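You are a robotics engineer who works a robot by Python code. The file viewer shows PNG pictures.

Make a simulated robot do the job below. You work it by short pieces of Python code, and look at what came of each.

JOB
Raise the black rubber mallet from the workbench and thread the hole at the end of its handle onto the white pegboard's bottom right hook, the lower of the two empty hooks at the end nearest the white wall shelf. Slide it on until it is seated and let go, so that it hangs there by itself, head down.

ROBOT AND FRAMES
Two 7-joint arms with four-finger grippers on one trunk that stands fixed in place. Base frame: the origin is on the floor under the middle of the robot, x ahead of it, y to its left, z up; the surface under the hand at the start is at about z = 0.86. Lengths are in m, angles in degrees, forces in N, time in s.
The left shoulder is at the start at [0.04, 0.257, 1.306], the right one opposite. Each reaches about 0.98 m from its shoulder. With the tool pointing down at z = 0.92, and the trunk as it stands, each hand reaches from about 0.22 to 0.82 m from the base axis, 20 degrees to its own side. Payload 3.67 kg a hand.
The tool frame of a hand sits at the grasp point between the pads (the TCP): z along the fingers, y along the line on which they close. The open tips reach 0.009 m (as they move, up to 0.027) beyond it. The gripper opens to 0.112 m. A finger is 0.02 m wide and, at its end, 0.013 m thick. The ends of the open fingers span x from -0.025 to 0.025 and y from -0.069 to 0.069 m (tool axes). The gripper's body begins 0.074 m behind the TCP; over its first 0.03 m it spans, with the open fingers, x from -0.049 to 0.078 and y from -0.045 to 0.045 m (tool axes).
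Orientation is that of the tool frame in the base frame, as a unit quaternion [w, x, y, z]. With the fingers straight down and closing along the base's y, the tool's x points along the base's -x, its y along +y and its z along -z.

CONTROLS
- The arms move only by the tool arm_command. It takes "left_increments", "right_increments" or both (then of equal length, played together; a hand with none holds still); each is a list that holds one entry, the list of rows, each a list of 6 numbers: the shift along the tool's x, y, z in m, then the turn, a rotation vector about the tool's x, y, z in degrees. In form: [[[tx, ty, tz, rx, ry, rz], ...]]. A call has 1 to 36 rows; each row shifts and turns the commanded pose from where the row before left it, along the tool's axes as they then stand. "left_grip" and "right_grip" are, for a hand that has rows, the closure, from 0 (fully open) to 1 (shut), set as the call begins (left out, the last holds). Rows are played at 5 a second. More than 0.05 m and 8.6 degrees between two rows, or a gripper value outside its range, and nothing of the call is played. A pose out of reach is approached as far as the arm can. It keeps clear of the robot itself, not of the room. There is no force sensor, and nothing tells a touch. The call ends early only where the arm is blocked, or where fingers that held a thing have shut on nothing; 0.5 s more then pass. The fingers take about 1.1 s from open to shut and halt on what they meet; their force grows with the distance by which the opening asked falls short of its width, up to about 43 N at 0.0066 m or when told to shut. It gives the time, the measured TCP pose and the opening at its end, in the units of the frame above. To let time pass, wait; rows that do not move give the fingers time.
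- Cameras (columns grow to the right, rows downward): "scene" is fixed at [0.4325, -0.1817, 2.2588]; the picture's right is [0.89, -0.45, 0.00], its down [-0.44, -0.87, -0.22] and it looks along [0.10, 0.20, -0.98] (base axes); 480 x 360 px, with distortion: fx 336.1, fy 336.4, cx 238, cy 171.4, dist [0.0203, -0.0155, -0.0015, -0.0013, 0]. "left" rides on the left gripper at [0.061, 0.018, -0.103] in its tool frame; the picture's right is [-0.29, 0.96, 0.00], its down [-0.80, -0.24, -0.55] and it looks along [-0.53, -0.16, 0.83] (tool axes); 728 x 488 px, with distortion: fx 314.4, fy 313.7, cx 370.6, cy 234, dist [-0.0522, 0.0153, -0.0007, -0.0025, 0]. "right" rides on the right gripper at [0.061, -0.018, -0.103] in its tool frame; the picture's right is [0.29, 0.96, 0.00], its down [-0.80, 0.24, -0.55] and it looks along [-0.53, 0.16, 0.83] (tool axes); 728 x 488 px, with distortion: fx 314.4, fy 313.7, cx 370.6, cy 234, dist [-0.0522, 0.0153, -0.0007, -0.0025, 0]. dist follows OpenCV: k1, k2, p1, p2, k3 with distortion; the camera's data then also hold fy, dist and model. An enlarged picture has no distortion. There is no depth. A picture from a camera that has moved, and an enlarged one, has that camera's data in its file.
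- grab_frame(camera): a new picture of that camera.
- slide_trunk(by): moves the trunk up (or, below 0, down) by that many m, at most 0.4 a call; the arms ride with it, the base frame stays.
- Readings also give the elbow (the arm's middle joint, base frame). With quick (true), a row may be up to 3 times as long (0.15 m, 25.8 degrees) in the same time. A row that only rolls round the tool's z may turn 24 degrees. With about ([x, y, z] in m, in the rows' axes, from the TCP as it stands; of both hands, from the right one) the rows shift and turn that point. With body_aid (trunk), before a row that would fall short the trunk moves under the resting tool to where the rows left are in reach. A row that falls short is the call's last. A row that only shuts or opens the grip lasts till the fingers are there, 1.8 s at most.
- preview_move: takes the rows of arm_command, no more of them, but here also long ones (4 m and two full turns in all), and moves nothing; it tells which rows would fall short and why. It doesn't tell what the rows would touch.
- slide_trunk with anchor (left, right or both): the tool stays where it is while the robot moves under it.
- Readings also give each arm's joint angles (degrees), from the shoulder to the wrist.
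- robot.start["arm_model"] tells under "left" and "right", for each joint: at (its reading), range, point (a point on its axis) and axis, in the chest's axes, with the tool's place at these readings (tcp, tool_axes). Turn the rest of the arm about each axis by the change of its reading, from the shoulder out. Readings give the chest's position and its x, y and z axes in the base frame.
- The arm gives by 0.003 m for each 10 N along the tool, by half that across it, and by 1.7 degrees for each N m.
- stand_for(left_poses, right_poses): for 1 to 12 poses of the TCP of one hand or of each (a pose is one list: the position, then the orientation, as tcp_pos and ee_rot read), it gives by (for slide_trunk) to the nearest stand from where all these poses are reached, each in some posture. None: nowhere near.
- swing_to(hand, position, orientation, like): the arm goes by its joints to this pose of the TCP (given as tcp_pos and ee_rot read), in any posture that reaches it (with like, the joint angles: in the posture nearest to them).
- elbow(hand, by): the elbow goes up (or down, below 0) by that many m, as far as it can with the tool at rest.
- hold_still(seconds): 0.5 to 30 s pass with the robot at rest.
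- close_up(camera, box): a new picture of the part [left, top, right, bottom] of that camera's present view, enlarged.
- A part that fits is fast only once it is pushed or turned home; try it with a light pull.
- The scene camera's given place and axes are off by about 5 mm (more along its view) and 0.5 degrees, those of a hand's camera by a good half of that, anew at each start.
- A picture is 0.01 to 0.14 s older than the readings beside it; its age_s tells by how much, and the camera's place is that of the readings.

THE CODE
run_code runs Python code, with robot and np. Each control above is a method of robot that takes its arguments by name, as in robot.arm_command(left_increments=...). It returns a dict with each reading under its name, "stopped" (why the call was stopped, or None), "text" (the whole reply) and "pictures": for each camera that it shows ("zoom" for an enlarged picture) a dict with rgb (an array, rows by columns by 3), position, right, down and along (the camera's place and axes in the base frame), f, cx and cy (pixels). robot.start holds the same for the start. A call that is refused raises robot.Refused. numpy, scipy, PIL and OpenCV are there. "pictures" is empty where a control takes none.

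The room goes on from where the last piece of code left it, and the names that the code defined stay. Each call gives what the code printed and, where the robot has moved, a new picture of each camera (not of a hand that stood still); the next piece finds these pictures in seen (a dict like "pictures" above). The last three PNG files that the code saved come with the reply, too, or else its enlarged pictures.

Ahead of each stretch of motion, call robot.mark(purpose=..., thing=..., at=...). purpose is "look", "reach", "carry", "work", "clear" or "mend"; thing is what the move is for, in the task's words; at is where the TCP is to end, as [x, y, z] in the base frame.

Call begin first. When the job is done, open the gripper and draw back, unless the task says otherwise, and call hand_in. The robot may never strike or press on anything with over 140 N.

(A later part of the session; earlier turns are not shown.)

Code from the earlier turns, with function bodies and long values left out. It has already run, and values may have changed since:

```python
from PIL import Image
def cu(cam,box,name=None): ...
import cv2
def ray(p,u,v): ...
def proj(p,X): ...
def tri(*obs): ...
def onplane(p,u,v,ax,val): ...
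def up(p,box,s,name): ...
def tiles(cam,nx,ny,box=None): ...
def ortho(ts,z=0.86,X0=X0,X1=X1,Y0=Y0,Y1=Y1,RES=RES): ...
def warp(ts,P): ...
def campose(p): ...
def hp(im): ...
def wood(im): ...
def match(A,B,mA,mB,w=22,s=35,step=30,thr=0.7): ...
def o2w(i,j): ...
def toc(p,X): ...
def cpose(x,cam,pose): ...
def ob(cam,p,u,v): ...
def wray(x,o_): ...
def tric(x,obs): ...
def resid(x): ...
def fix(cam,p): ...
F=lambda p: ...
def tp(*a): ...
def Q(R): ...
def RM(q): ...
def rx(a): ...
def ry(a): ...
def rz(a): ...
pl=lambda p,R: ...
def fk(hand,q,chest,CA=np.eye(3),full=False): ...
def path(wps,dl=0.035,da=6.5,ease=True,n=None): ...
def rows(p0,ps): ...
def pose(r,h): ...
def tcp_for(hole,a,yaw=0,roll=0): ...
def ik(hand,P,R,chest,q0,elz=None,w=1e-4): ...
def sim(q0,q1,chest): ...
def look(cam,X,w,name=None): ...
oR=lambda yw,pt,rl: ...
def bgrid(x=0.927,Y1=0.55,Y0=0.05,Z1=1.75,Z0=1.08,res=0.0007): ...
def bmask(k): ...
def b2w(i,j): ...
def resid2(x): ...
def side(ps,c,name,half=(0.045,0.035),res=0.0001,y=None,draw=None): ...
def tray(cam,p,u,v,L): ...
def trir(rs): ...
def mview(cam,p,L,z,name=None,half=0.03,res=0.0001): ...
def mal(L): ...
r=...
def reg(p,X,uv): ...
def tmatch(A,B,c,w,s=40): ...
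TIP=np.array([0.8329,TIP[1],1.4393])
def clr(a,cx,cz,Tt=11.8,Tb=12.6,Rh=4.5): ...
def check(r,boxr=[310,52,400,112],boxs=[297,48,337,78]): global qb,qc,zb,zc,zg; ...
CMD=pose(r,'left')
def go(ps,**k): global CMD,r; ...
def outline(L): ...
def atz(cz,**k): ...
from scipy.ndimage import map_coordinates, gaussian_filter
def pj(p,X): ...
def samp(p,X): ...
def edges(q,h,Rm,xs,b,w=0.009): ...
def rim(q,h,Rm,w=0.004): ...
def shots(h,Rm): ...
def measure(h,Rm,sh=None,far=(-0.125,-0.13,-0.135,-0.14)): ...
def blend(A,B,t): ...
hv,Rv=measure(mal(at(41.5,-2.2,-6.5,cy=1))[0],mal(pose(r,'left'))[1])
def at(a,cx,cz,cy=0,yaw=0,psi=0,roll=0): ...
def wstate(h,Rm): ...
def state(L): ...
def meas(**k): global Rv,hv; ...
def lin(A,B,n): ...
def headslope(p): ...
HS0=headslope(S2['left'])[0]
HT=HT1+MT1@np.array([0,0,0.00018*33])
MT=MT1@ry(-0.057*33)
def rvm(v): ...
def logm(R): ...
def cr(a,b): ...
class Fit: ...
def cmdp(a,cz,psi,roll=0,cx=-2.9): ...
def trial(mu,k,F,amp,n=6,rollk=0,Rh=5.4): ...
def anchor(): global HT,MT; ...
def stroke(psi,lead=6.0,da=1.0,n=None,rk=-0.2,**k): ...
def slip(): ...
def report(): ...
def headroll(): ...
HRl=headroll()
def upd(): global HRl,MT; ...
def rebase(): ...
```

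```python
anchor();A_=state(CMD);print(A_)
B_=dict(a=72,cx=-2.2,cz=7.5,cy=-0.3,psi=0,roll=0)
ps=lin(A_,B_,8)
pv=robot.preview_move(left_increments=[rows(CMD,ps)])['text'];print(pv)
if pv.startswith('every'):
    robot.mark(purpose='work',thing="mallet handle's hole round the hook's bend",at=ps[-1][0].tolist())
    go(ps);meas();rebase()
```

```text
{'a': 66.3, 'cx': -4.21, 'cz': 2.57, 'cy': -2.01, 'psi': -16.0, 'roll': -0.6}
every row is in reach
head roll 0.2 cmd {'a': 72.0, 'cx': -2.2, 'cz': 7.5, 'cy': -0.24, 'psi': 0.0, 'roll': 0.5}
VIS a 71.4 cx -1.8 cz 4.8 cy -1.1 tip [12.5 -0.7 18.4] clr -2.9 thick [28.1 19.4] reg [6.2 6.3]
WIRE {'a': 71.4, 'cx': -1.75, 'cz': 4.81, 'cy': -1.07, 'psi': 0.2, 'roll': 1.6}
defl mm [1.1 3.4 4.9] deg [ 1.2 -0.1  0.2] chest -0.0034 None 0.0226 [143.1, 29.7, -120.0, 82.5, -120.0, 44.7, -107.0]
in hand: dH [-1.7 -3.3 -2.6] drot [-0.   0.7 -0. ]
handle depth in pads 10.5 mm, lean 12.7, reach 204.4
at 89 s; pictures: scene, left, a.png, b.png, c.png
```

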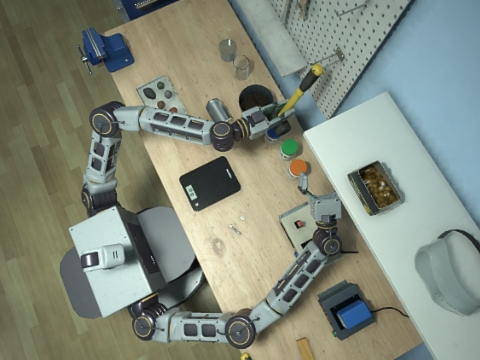

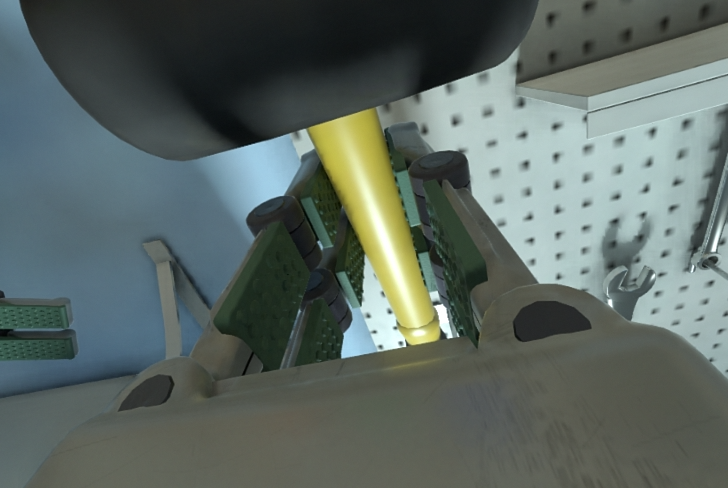

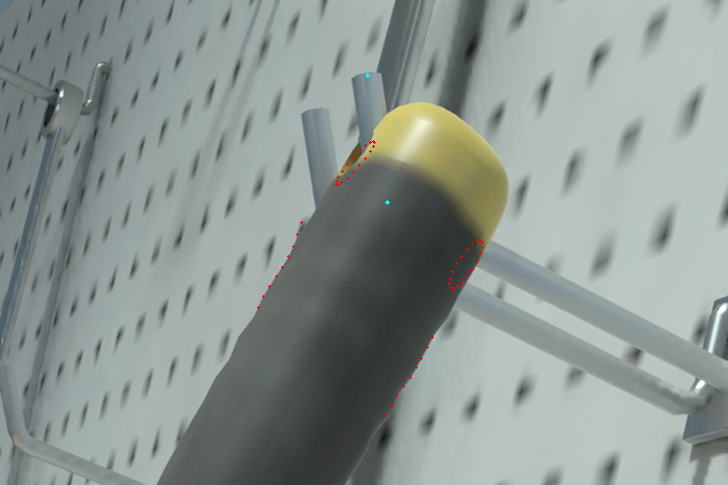

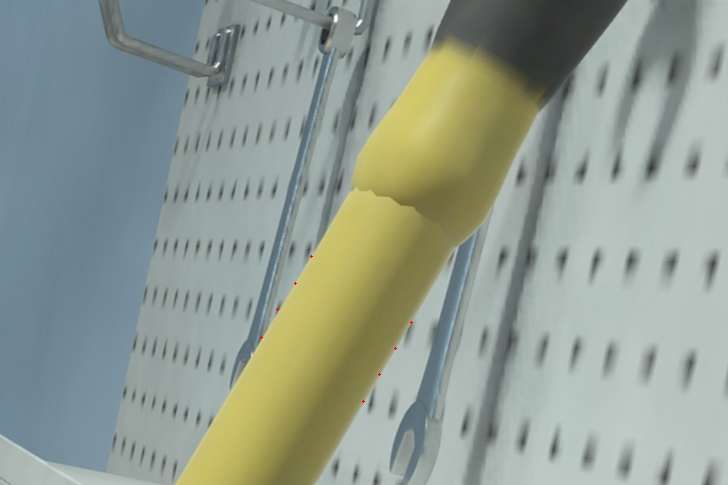

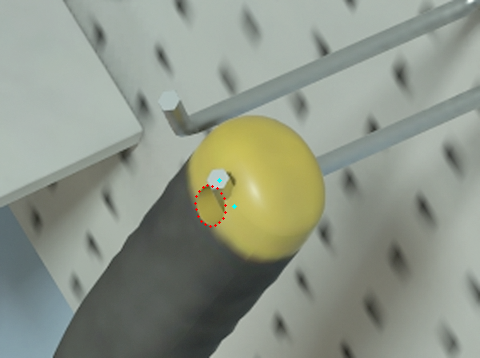

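```python
def edges(q,h,Rm,xs,b,w=0.009):
    xs=np.array(xs);xx=np.linspace(xs.min()-0.003,xs.max()+0.003,40);e=[]
    for sg in(-1,1):
        zz=sg*np.arange(b-w,b+w,0.0001);I=samp(q,h+xx[:,None,None]*Rm[:,0]+zz[None,:,None]*Rm[:,2])
        sig=np.log(I.mean(2)+10) if xs[0]>-0.085 else (I[...,2]-I[...,0])/(I.mean(2)+10)
        g=np.median(gaussian_filter(sig,(0,2),order=(0,1)),0);e.append(zz[g.argmax()])
    return np.array([(x,e[0],e[1]) for x in xs])
hv,Rv=measure(hv,Rv);print(wstate(hv,Rv));report()
anchor();A_=state(CMD);print(A_)
K=[dict(a=70.6,cx=-2.0,cz=5.5,cy=-0.6),dict(a=70.8,cx=-2.0,cz=8.0,cy=-0.6),dict(a=73.5,cx=-1.7,cz=10.3,cy=-0.6),dict(a=77,cx=-1.3,cz=12.5,cy=-0.6)]
ps=lin(A_,K[0],2)+lin(K[0],K[1],2)+lin(K[1],K[2],3)+lin(K[2],K[3],3)
pv=robot.preview_move(left_increments=[rows(CMD,ps)])['text'];print(pv)
if pv.startswith('every'):
    robot.mark(purpose='work',thing="mallet handle's hole onto the hook's shaft",at=ps[-1][0].tolist())
    go(ps);meas();rebase()
```

```text
VIS a 71.4 cx -1.8 cz 4.9 cy -1.1 tip [12.5 -0.7 18.4] clr -2.9 thick [28.2 19.2] reg [6.2 6.3]
{'a': 71.3, 'cx': -1.75, 'cz': 4.87, 'cy': -1.07, 'psi': 0.2, 'roll': 1.6}
defl mm [1.1 3.4 4.9] deg [ 1.2 -0.1  0.2] chest -0.0034 None 0.0226 [143.1, 29.7, -120.0, 82.5, -120.0, 44.7, -107.0]
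in hand: dH [-1.7 -3.3 -2.6] drot [-0.   0.7  0. ]
{'a': 71.3, 'cx': -0.64, 'cz': 10.11, 'cy': 3.06, 'psi': 0.0, 'roll': 0.5}
every row is in reach
head roll 0.0 cmd {'a': 77.0, 'cx': -1.3, 'cz': 12.5, 'cy': -0.63, 'psi': 0.0, 'roll': -0.1}
VIS a 76.9 cx -1.9 cz 5.6 cy -0.9 tip [13.6 -1.  17.7] clr -3.1 thick [28.4 19.4] reg [3.2 8.9]
WIRE {'a': 76.9, 'cx': -1.85, 'cz': 5.59, 'cy': -0.93, 'psi': 0.2, 'roll': -0.3}
defl mm [ 0.  -1.2  6.1] deg [-0.2  0.2  0.2] chest -0.0032 None 0.0226 [139.6, 30.3, -119.8, 82.1, -131.9, 40.6, -98.9]
in hand: dH [0.5 0.9 1.6] drot [ 0.  -0.1  0. ]
handle depth in pads 9.1 mm, lean 12.7, reach 204.9
at 91 s; pictures: scene, left, a.png, b.png, c.png
```

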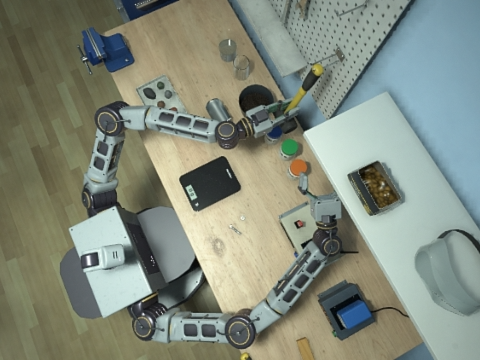

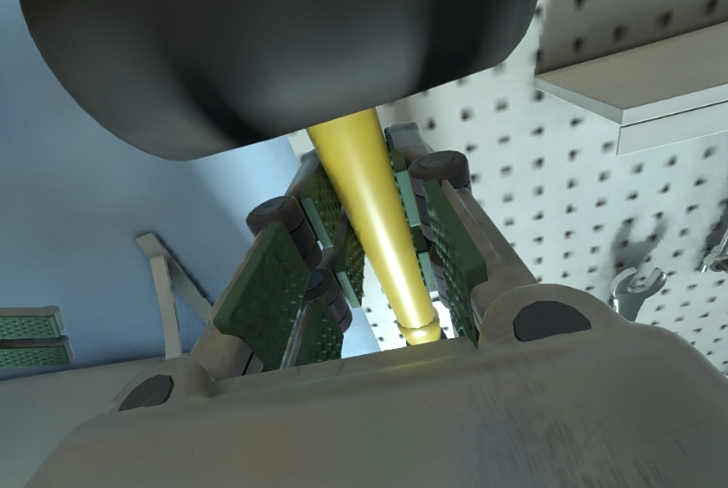

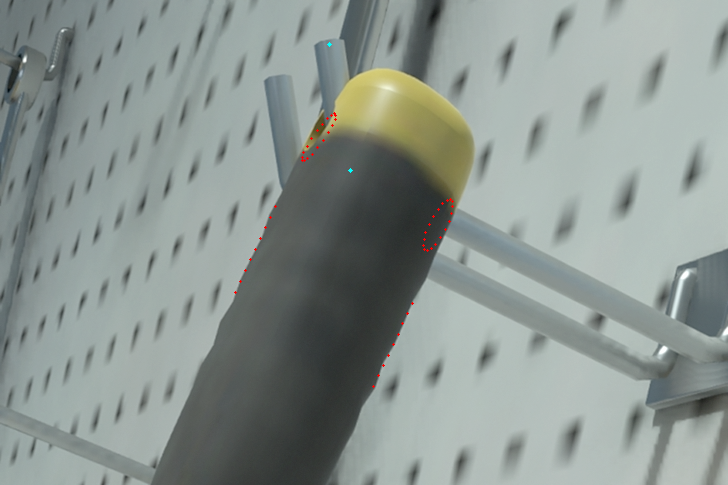

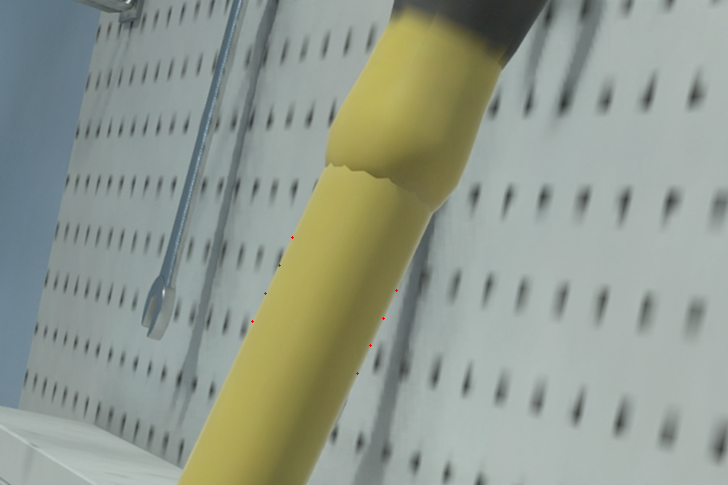

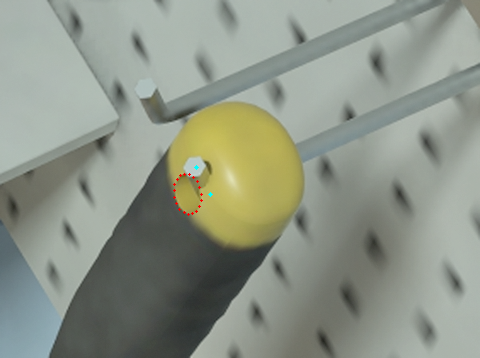

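```python
TT=0.0134
def rim(q,h,Rm,w=0.004):
    t=np.linspace(0.7,2*np.pi-0.7,30);c=np.stack([np.cos(t),np.sin(t),0*t],1)@Rm.T
    g=np.arange(-w,w,0.0001);A,B_=np.meshgrid(g,g,indexing='ij');C=h+TT*Rm[:,2]+A[...,None]*Rm[:,0]+B_[...,None]*Rm[:,1]
    sc=np.sqrt(np.linalg.norm(samp(q,C[:,:,None]+0.0048*c)-samp(q,C[:,:,None]+0.0040*c),axis=-1)).mean(-1)
    return C[np.unravel_index(sc.argmax(),sc.shape)]-(TT-0.0125)*Rm[:,2]
sh=shots(hv,Rv);hv,Rv=measure(hv,Rv,sh);print(wstate(hv,Rv));report()
t=np.linspace(0,2*np.pi,24);ims=[]
for q in (sh[0][0],sh[0][2]):
    uv=pj(q,hv+np.stack([0.0045*np.cos(t),0.0045*np.sin(t),TT-0.0004*np.cos(t)],1)@Rv.T);c=uv.mean(0).astype(int)
    im=cv2.resize((255*(q['rgb']/255.)**0.7).astype(np.uint8)[c[1]-50:c[1]+50,c[0]-50:c[0]+50],(500,500),interpolation=cv2.INTER_CUBIC)
    for u,v in (uv-c+50.5)*5: cv2.circle(im,(int(u),int(v)),2,(255,0,0),-1)
    ims.append(im)
Image.fromarray(np.hstack(ims)).save('c.png')
```

```text
VIS a 76.8 cx -3.1 cz 5.4 cy -0.3 tip [12.4 -0.4 17.6] clr -2.5 thick [28.3 19.4] reg [3.2 8.9]
{'a': 76.8, 'cx': -3.05, 'cz': 5.45, 'cy': -0.34, 'psi': 0.2, 'roll': -0.3}
defl mm [ 0.  -1.2  6.1] deg [-0.2  0.2  0.2] chest -0.0032 None 0.0226 [139.6, 30.3, -119.8, 82.1, -131.9, 40.6, -98.9]
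in hand: dH [1.7 0.3 1.8] drot [ 0.  -0.1 -0. ]
at 91 s; pictures: a.png, b.png, c.png
```

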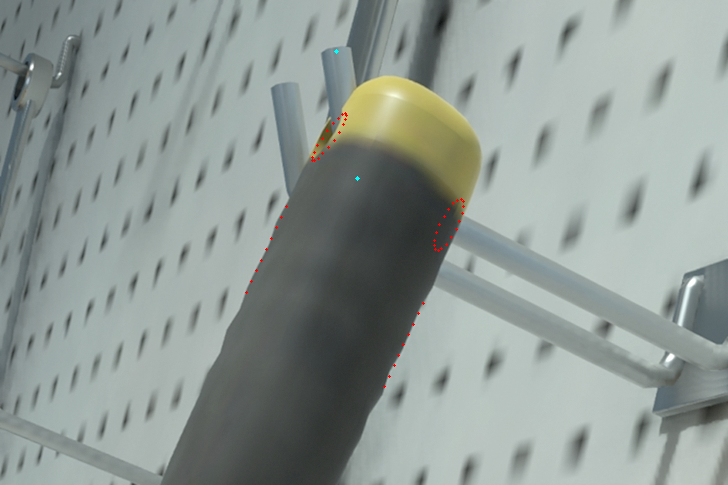

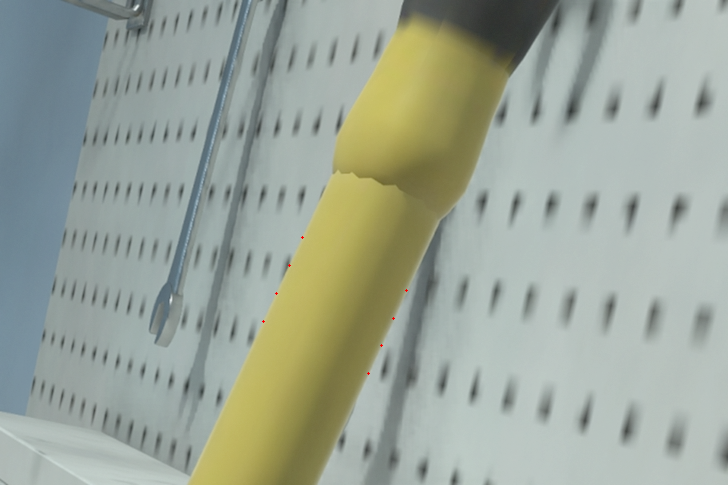

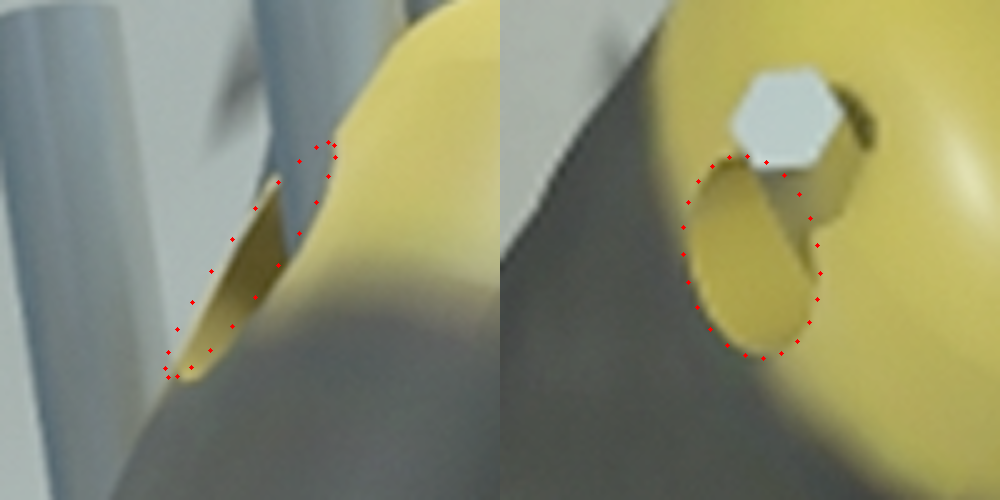

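```python
TT=0.0131;hv,Rv=measure(hv,Rv,sh);anchor();A_=state(CMD);print(A_)
K=[dict(a=76.6,cx=-1.2,cz=5.8,cy=-0.3),dict(a=77,cx=-1.1,cz=9,cy=-0.3),dict(a=78,cx=-1.1,cz=11,cy=-0.3)]
ps=lin(A_,K[0],3)+lin(K[0],K[1],2)+lin(K[1],K[2],2)
robot.mark(purpose='work',thing="mallet handle's hole onto the hook's shaft",at=ps[-1][0].tolist())
go(ps);meas();rebase()
```

```text
VIS a 76.9 cx -2.8 cz 5.4 cy -0.5 tip [12.7 -0.6 17.6] clr -2.7 thick [28.3 19.3] reg [3.2 8.9]
{'a': 77.1, 'cx': -2.69, 'cz': 10.72, 'cy': -1.13, 'psi': 0.0, 'roll': -0.1}
head roll -0.2 cmd {'a': 78.0, 'cx': -1.1, 'cz': 11.0, 'cy': -0.33, 'psi': 0.0, 'roll': -0.1}
VIS a 78.4 cx -2.4 cz 6.0 cy -0.6 tip [13.3 -0.7 17.7] clr -2.7 thick [28.6 19.6] reg [1.2 6.2]
WIRE {'a': 78.4, 'cx': -2.44, 'cz': 6.02, 'cy': -0.65, 'psi': 0.1, 'roll': -0.1}
defl mm [ 2.2 -0.3  3.9] deg [ 0.  -0.2  0.1] chest -0.0039 None 0.0226 [138.6, 30.2, -119.5, 81.8, -135.2, 40.5, -96.7]
in hand: dH [-0.8  0.3  0.6] drot [ 0.  -0.2  0. ]
handle depth in pads 9.2 mm, lean 12.4, reach 205.0
at 93 s; pictures: scene, left, a.png, b.png, c.png
```

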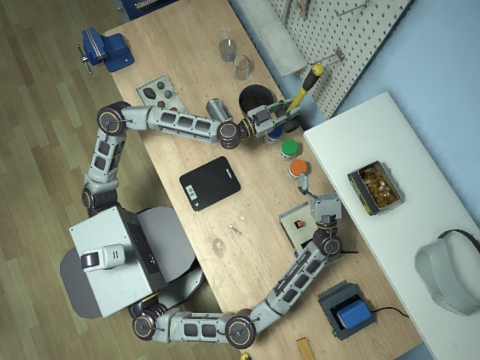

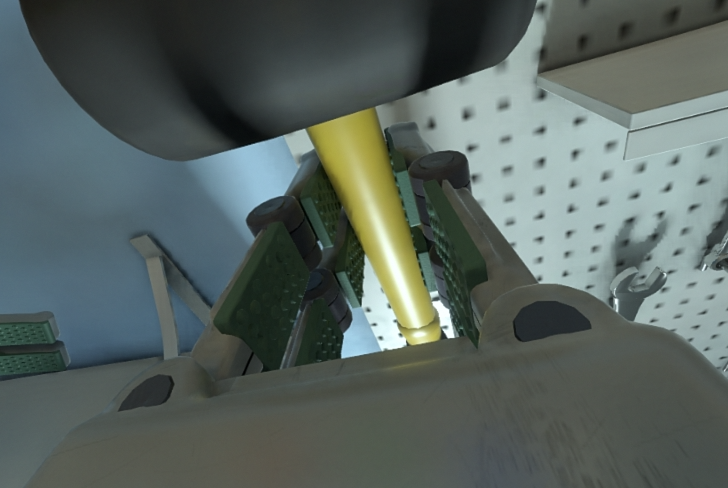

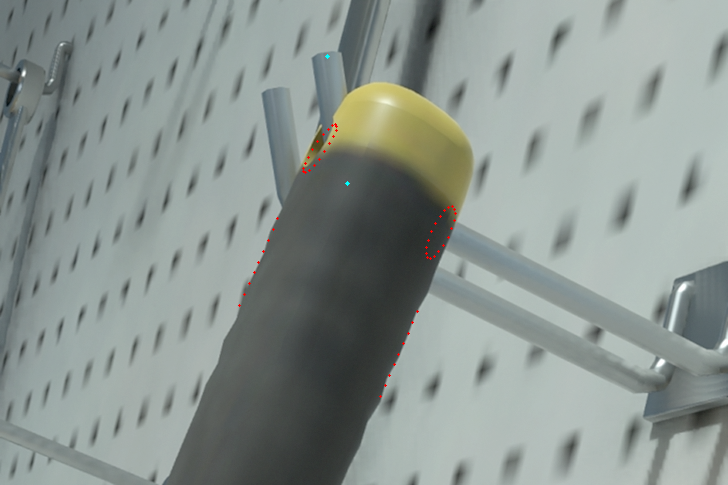

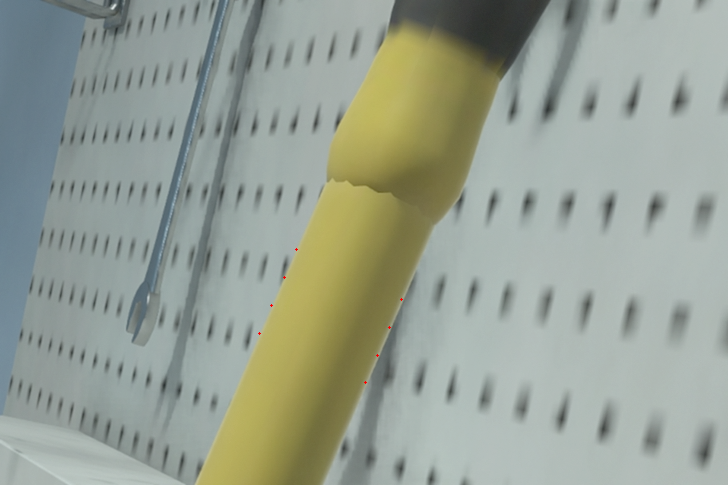

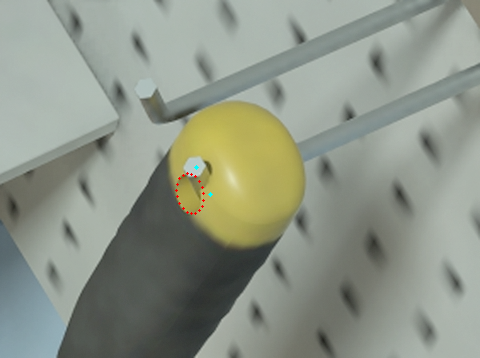

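```python
A_=state(CMD)
K=[dict(a=76.3,cx=-1.3,cz=7.5,cy=-0.4),dict(a=76.5,cx=-1.5,cz=11,cy=-0.4)]
ps=lin(A_,K[0],3);ps+=ps[-1:];ps+=lin(K[0],K[1],3)
robot.mark(purpose='work',thing="mallet handle's hole onto the hook's shaft",at=ps[-1][0].tolist())
go(ps);meas();rebase()
```

```text
head roll -0.4 cmd {'a': 76.5, 'cx': -1.5, 'cz': 11.0, 'cy': -0.42, 'psi': 0.0, 'roll': -0.1}
VIS a 77.2 cx -2.2 cz 6.3 cy -0.6 tip [13.3 -0.6 18.3] clr -2.4 thick [28.4 19.4] reg [-0.2  6.7]
WIRE {'a': 77.2, 'cx': -2.22, 'cz': 6.28, 'cy': -0.58, 'psi': 0.1, 'roll': -0.2}
defl mm [ 1.7 -1.5  2.5] deg [-0.1 -0.4  0.1] chest -0.0046 None 0.0226 [139.5, 30.3, -119.6, 82.0, -132.1, 40.9, -99.0]
in hand: dH [-0.9  1.4  0.9] drot [ 0.  -0.4 -0. ]
handle depth in pads 9.3 mm, lean 12.3, reach 204.8
at 95 s; pictures: scene, left, a.png, b.png, c.png
```

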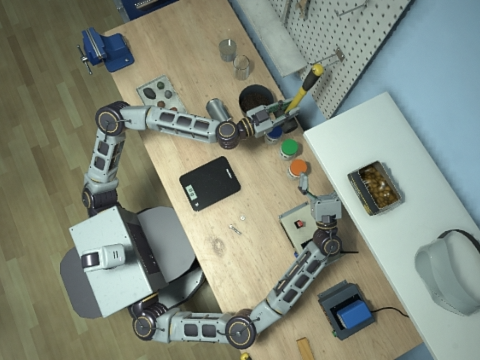

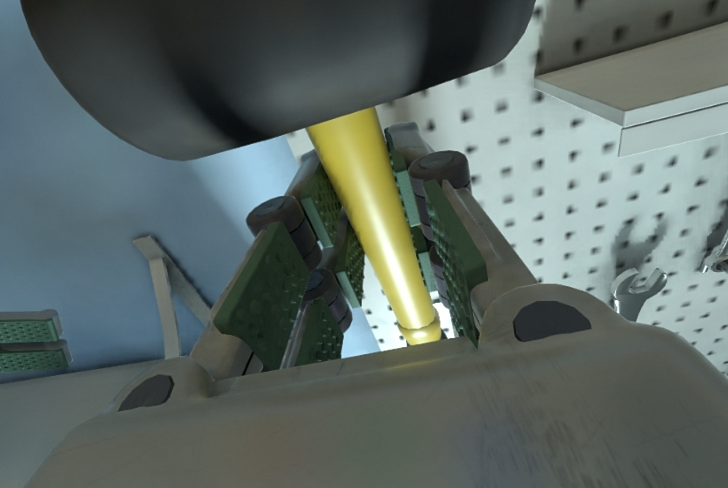

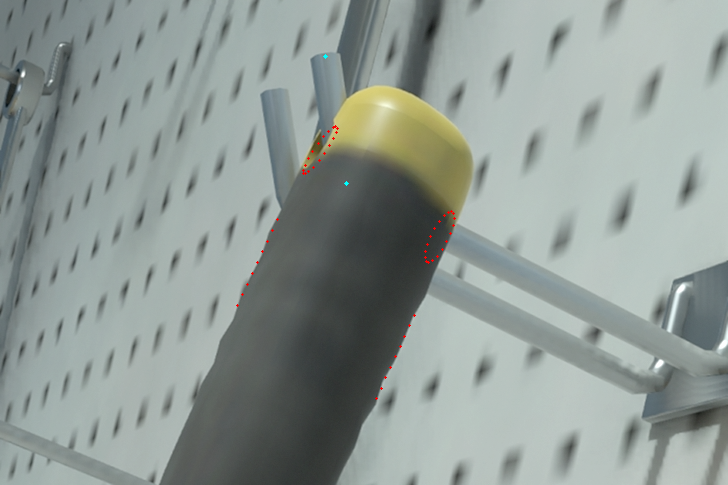

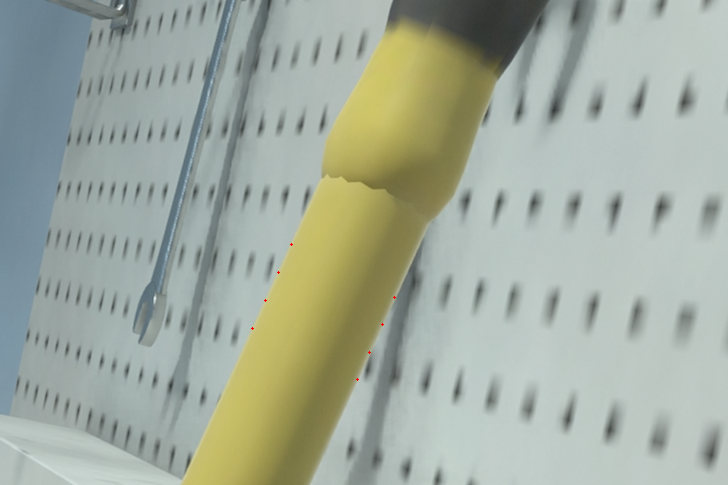

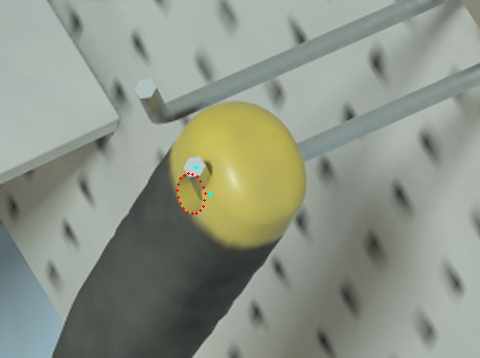

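```python
A_=state(CMD)
ps=lin(A_,dict(a=77,cx=0.5,cz=9.0,cy=-0.4),3)
robot.mark(purpose='work',thing="mallet handle's hole onto the hook's shaft",at=ps[-1][0].tolist())
go(ps);meas();rebase();print(r['text'])
```

```text
head roll -0.4 cmd {'a': 77.0, 'cx': 0.5, 'cz': 9.0, 'cy': -0.4, 'psi': 0.0, 'roll': -0.0}
VIS a 77.6 cx -2.0 cz 6.5 cy -0.6 tip [13.6 -0.6 18.4] clr -2.5 thick [28.4 19.4] reg [0.  2.9]
WIRE {'a': 77.6, 'cx': -1.99, 'cz': 6.52, 'cy': -0.57, 'psi': 0.0, 'roll': -0.1}
defl mm [ 2.  -2.1  3. ] deg [-0.1 -0.   0. ] chest -0.0047 None 0.0226 [139.3, 30.3, -119.5, 82.0, -132.5, 41.0, -98.8]
in hand: dH [ 0.6  2.2 -0.6] drot [ 0.  -0.6  0. ]
handle depth in pads 11.8 mm, lean 12.0, reach 206.3
clock: 95.6
left_tcp_pos: [0.7926, 0.1503, 1.223]
left_ee_rot: [0.705, 0.011, 0.709, -0.014]
left_gripper_width: 0.0226
left_joint angles: [139.3, 30.3, -119.5, 82.0, -132.5, 41.0, -98.8]
left_elbow: [0.2581, 0.4085, 1.1687]
right_tcp_pos: [0.7673, -0.0975, 1.2798]
right_ee_rot: [-0.504, 0.42, 0.284, 0.699]
right_gripper_width: 0.1118
right_joint angles: [111.4, 30.8, -92.3, 54.4, 33.9, 42.9, -93.5]
right_elbow: [0.3374, -0.4099, 1.0488]
left joints allow a turn about the tool's z of: [90.0, -310.0]
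trunk travel left (down, up): [-0.057, 0.457]
chest position: [0.0044, -0.0001, 0.9343]
chest axes: [[1.0, 0.0, -0.0047], [0.0, 1.0, 0.0002], [0.0047, -0.0002, 1.0]]
at 96 s; pictures: scene, left, a.png, b.png, c.png
```

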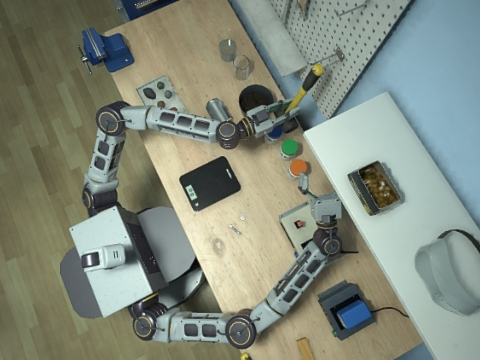

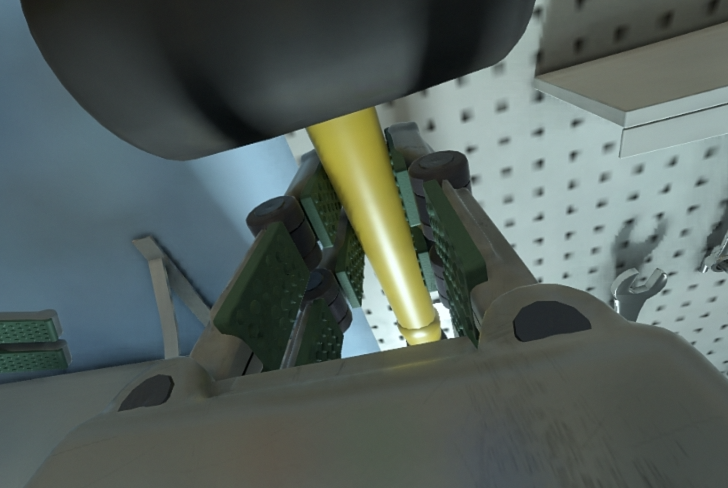

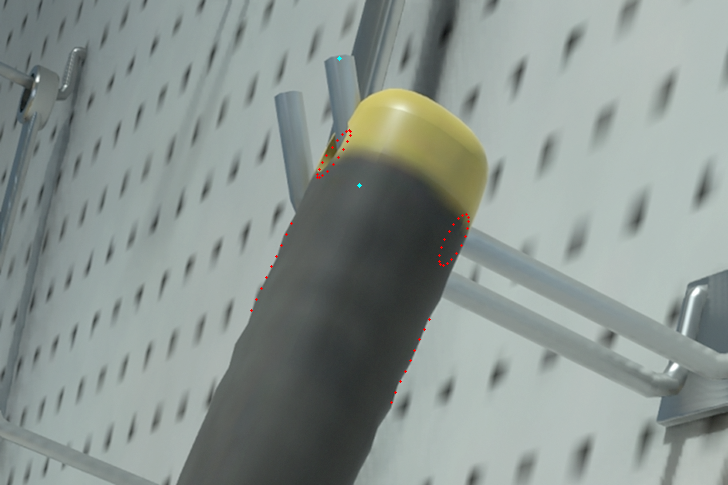

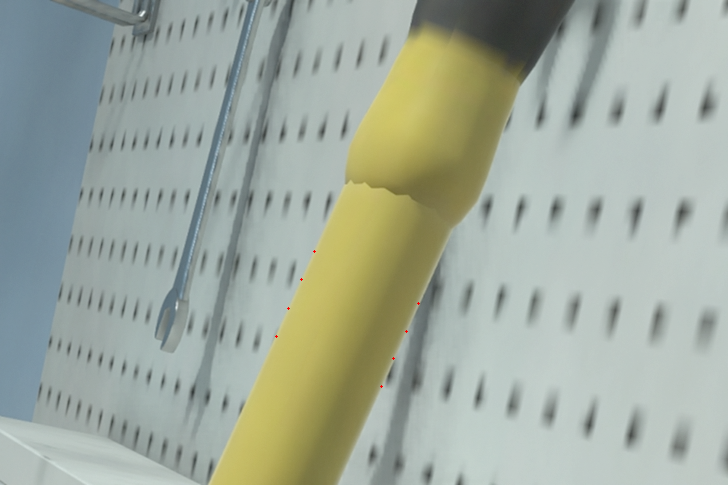

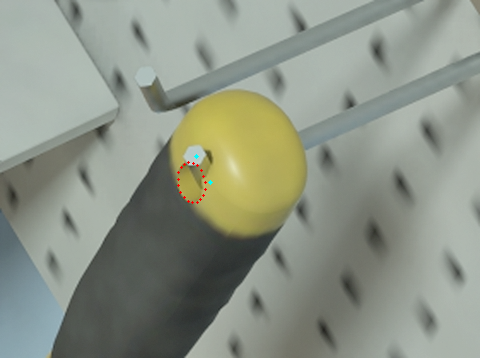

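```python
A_=state(CMD)
ps=lin(A_,dict(a=75.8,cx=-2.5,cz=12.5,cy=-0.2),6)
robot.mark(purpose='work',thing="mallet handle's hole onto the hook's shaft",at=ps[-1][0].tolist())
go(ps);meas();rebase()
```

```text
head roll -0.5 cmd {'a': 75.8, 'cx': -2.5, 'cz': 12.5, 'cy': -0.21, 'psi': 0.0, 'roll': -0.1}
VIS a 76.9 cx -1.1 cz 9.7 cy -1.2 tip [14.3 -1.3 21.8] clr -0.6 thick [28.4 19.4] reg [-2.8  1.4]
WIRE {'a': 76.9, 'cx': -1.13, 'cz': 9.71, 'cy': -1.21, 'psi': 0.2, 'roll': -0.2}
defl mm [-1.3 -0.6  0.1] deg [-0.2 -0.3  0.2] chest -0.0053 None 0.0226 [139.5, 30.1, -119.6, 81.6, -130.6, 41.0, -100.1]
in hand: dH [0.1 1.  1.6] drot [ 0.  -0.8  0. ]
handle depth in pads 10.2 mm, lean 11.9, reach 205.8
at 97 s; pictures: scene, left, a.png, b.png, c.png
```

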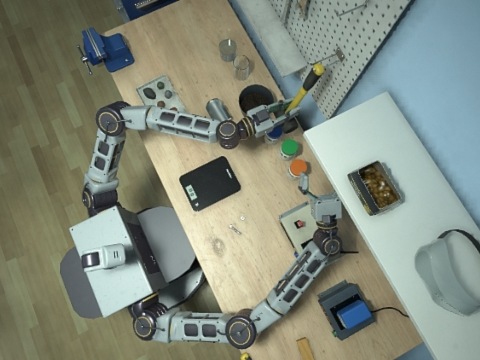

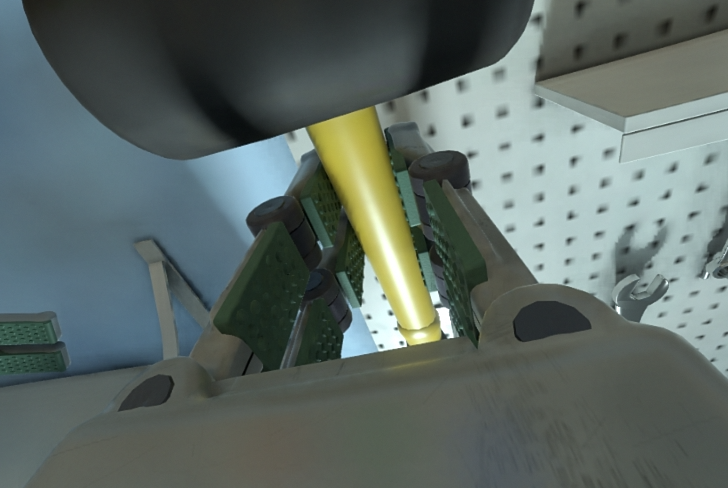

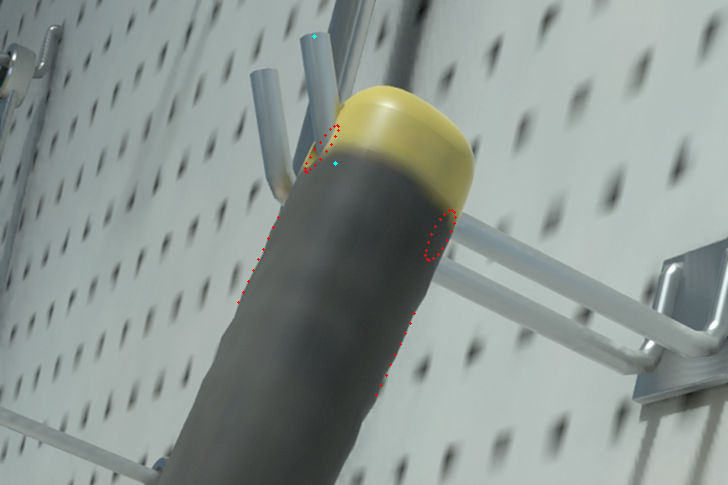

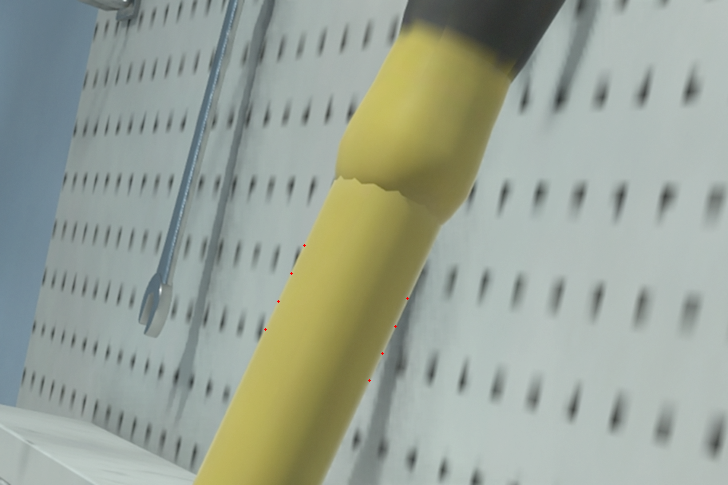

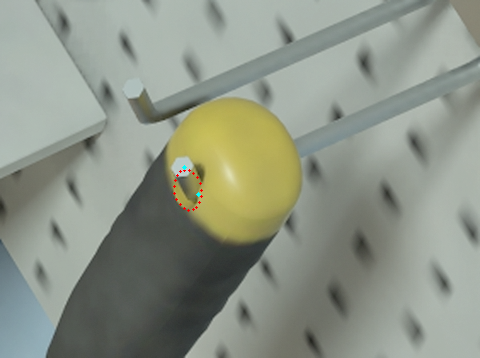

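```python
SH0=np.array([0.845,TIP[1],1.4212]);SHU=ry(3.25)[:,0]
def on(x,a,dz=0,dy=0,yaw=0,psi=0):
    h=SH0+SHU*(x-SH0[0])/SHU[0]+np.array([0,dy,dz])/1000;R=rz(yaw)@ry(-a)@rz(psi)@MT.T;return h-R@HT,R
def sstate(h,Rm):
    d=(h-(SH0+SHU*(h[0]-SH0[0])/SHU[0]))*1000;z=Rm[:,2]
    return dict(x=round(float(h[0]),4),a=round(float(np.degrees(np.arccos(z[2]))),1),dz=round(float(d[2]),2),dy=round(float(d[1]),2),yaw=round(float(np.degrees(np.arctan2(-z[1],-z[0]))),1),psi=round(float(-np.degrees(np.arcsin(Rm[2,1]))),1))
def slin(A,B,n):
    ts=np.linspace(0,1,n+1)[1:];ts=0.5*ts+0.5*(3*ts**2-2*ts**3)
    return [on(**{k:A.get(k,0)+(B.get(k,0)-A.get(k,0))*t for k in set(A)|set(B)}) for t in ts]
def anchor_cmd():
    global HT,MT
    HT=CMD[1].T@(hv-CMD[0]);MT=CMD[1].T@Rv
anchor_cmd();A_=sstate(hv,Rv);print(A_)
K=[dict(x=A_['x']+0.002,a=79,dz=0.5,dy=0.6),dict(x=0.865,a=85,dz=0.4,dy=0.5)]
ps=slin(A_,K[0],2)+slin(K[0],K[1],6)
pv=robot.preview_move(left_increments=[rows(CMD,ps+[on(0.88,87),on(0.896,90)])])['text'];print(pv)
if pv.startswith('every'):
    robot.mark(purpose='work',thing="mallet along the bottom right hook",at=ps[-1][0].tolist())
    go(ps);hv,Rv=measure(*mal(CMD));print(sstate(hv,Rv));report()
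```

```text
{'x': 0.8509, 'a': 76.9, 'dz': -0.46, 'dy': 1.17, 'yaw': -0.2, 'psi': 0.2}
every row is in reach
VIS a 84.5 cx -2.0 cz 26.4 cy -0.5 tip [15.  -0.5 36.4] clr 0.7 thick [30.6 20.5] reg [-3.1 -1. ]
{'x': 0.8677, 'a': 84.5, 'dz': 1.03, 'dy': 0.5, 'yaw': 0.0, 'psi': -0.0}
defl mm [-0.9 -0.9 -1. ] deg [-0.2  0.2  0.3] chest -0.0063 None 0.0226 [133.3, 27.1, -119.1, 75.2, -147.2, 37.6, -88.7]
in hand: dH [ 1.6 -0.2 -1. ] drot [ 0.2  0.3 -0.3]
at 100 s; pictures: scene, left, a.png, b.png, c.png
```

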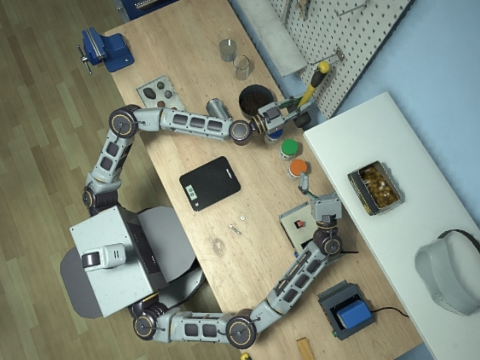

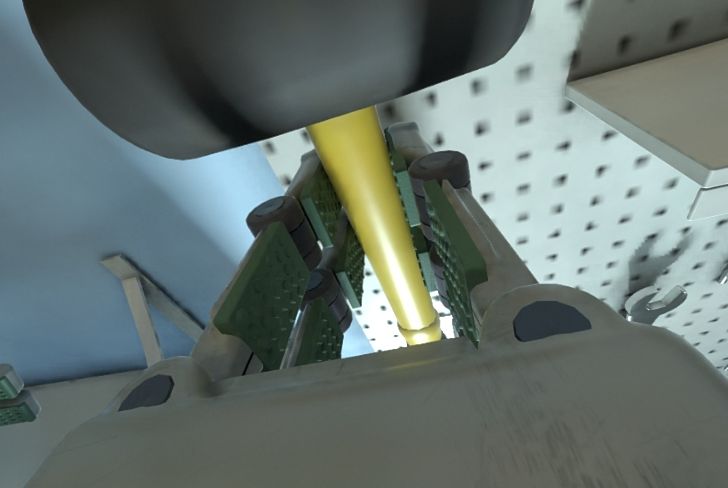

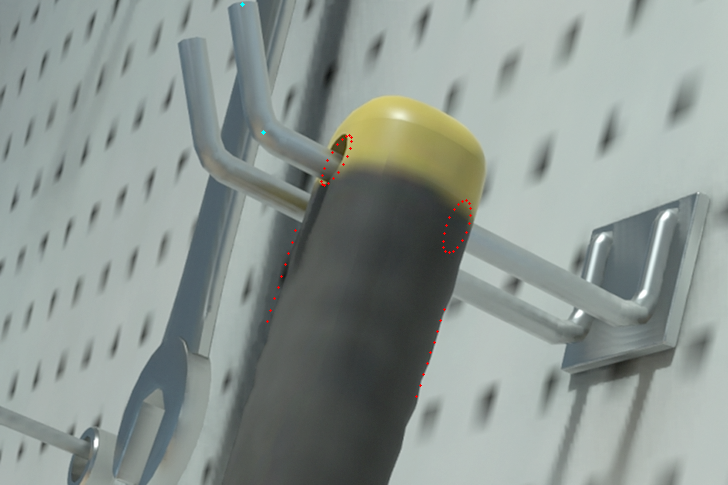

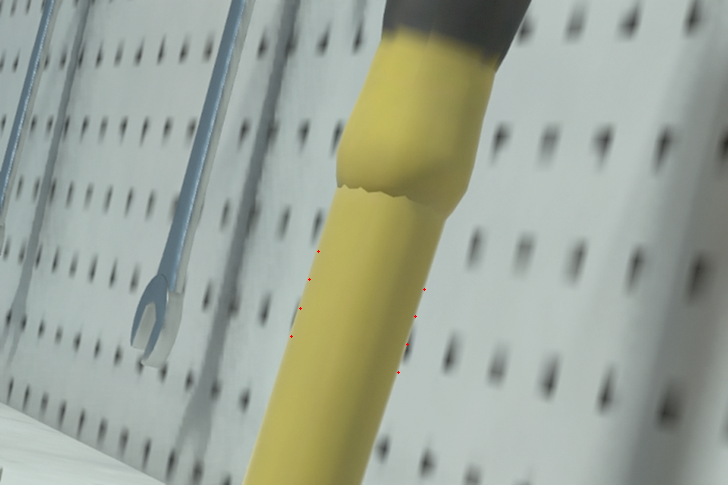

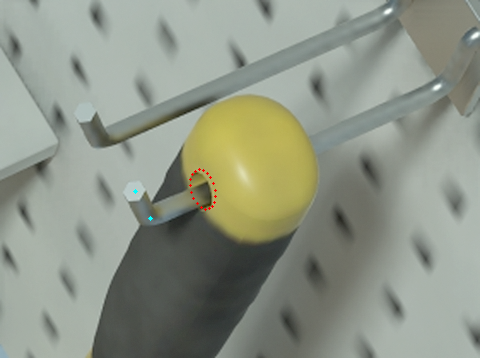

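```python
anchor_cmd();A_=sstate(hv,Rv)
ps=slin(A_,dict(x=0.9035,a=86.6,dz=0.2,dy=0.2),9)
pv=robot.preview_move(left_increments=[rows(CMD,ps)])['text'];print(pv)
if pv.startswith('every'):
    robot.mark(purpose='work',thing="mallet along the bottom right hook to its seat",at=ps[-1][0].tolist())
    go(ps);hv,Rv=measure(*mal(CMD));print(sstate(hv,Rv));report()
    zw=look('right',hv-0.24*Rv[:,0],220,'b.png')
```

```text
every row is in reach
VIS a 86.9 cx 0.4 cz 61.6 cy 0.6 tip [17.8  0.6 70.8] clr 1.8 thick [32.  21.2] reg [-3.1 -1.2]
{'x': 0.9027, 'a': 86.9, 'dz': -0.2, 'dy': -0.6, 'yaw': 0.0, 'psi': -0.0}
defl mm [-2.  -1.8  0.4] deg [-0.  -0.   0.2] chest -0.0065 None 0.0226 [127.7, 22.3, -118.0, 64.3, -152.1, 33.2, -86.4]
in hand: dH [1.6 0.3 0.4] drot [ 0.  -0.3 -0.2]
at 102 s; pictures: scene, left, a.png, c.png, b.png
```

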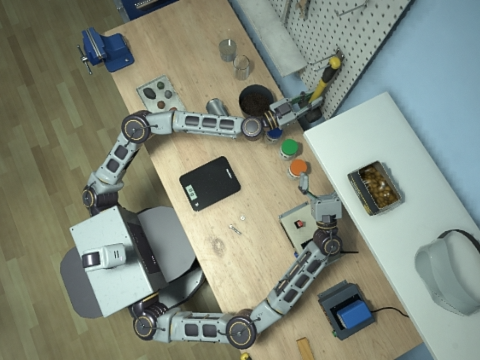

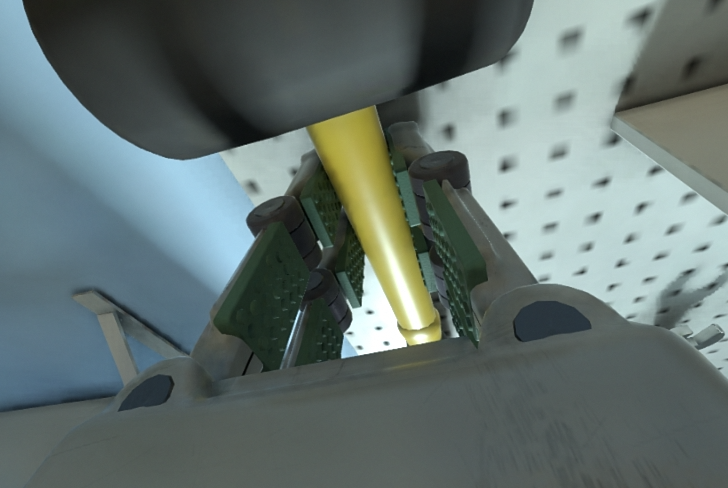

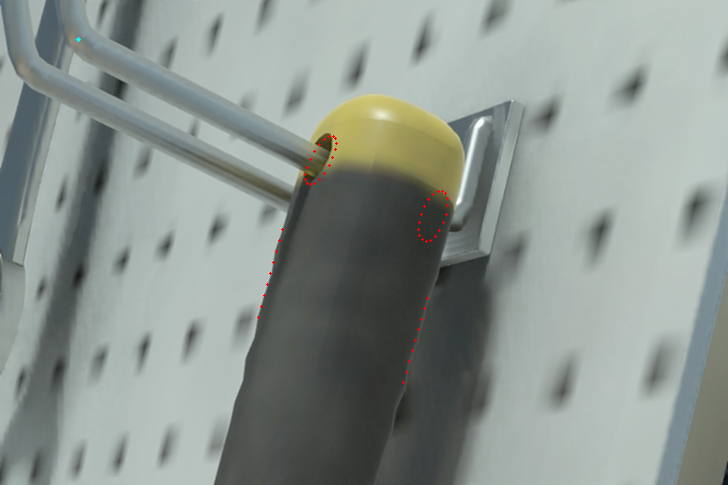

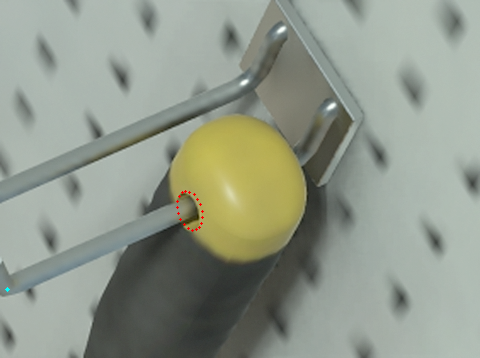

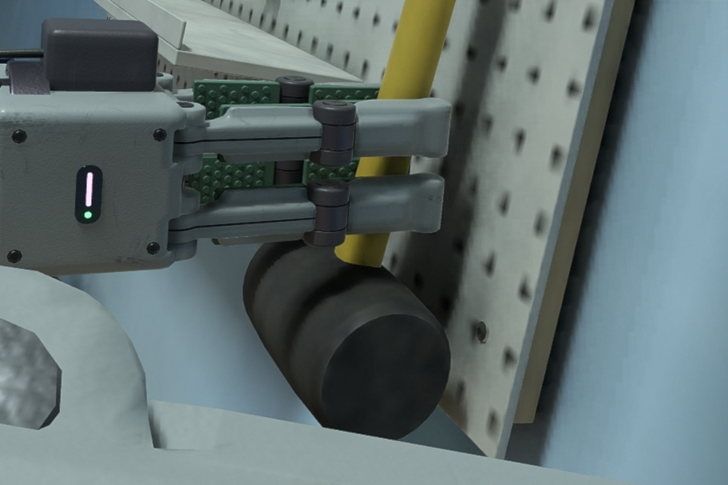

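```python
q=fix('right',zw)
print('head end centre',onplane(q,385,376,1,0.098),'far edge',onplane(q,450,358,1,0.098),'near edge',onplane(q,320,395,1,0.098),'model',hv-0.2766*Rv[:,0])
A_=sstate(*mal(CMD));K=[dict(x=0.9068,a=87.3,dz=0,dy=0.2),dict(x=0.907,a=87.6,dz=-2.6,dy=0.2)]
ps=slin(A_,K[0],3)+slin(K[0],K[1],2)
robot.mark(purpose='work',thing="mallet onto its seat on the bottom right hook",at=ps[-1][0].tolist())
go(ps);hv,Rv=measure(*mal(CMD));print(sstate(hv,Rv));report()
zw=look('right',hv-0.24*Rv[:,0],220,'b.png')
```

```text
head end centre [0.8844 0.098  1.1447] far edge [0.9095 0.098  1.152 ] near edge [0.8609 0.098  1.1374] model [0.8876 0.1492 1.1415]
VIS a 87.6 cx 3.6 cz 65.2 cy -0.5 tip [21.1 -0.5 74.3] clr 1.4 thick [32.3 21.2] reg [-0.3  2.5]
{'x': 0.9062, 'a': 87.6, 'dz': -2.61, 'dy': 0.5, 'yaw': 0.0, 'psi': -0.0}
defl mm [ 0.5 -3.  -0.2] deg [-0.1  0.1  0.3] chest -0.006 None 0.0226 [126.3, 21.6, -117.4, 62.7, -154.9, 32.8, -84.7]
in hand: dH [-0.4  2.3  1.4] drot [ 0.1 -0.1 -0.3]
at 104 s; pictures: scene, left, a.png, c.png, b.png
```

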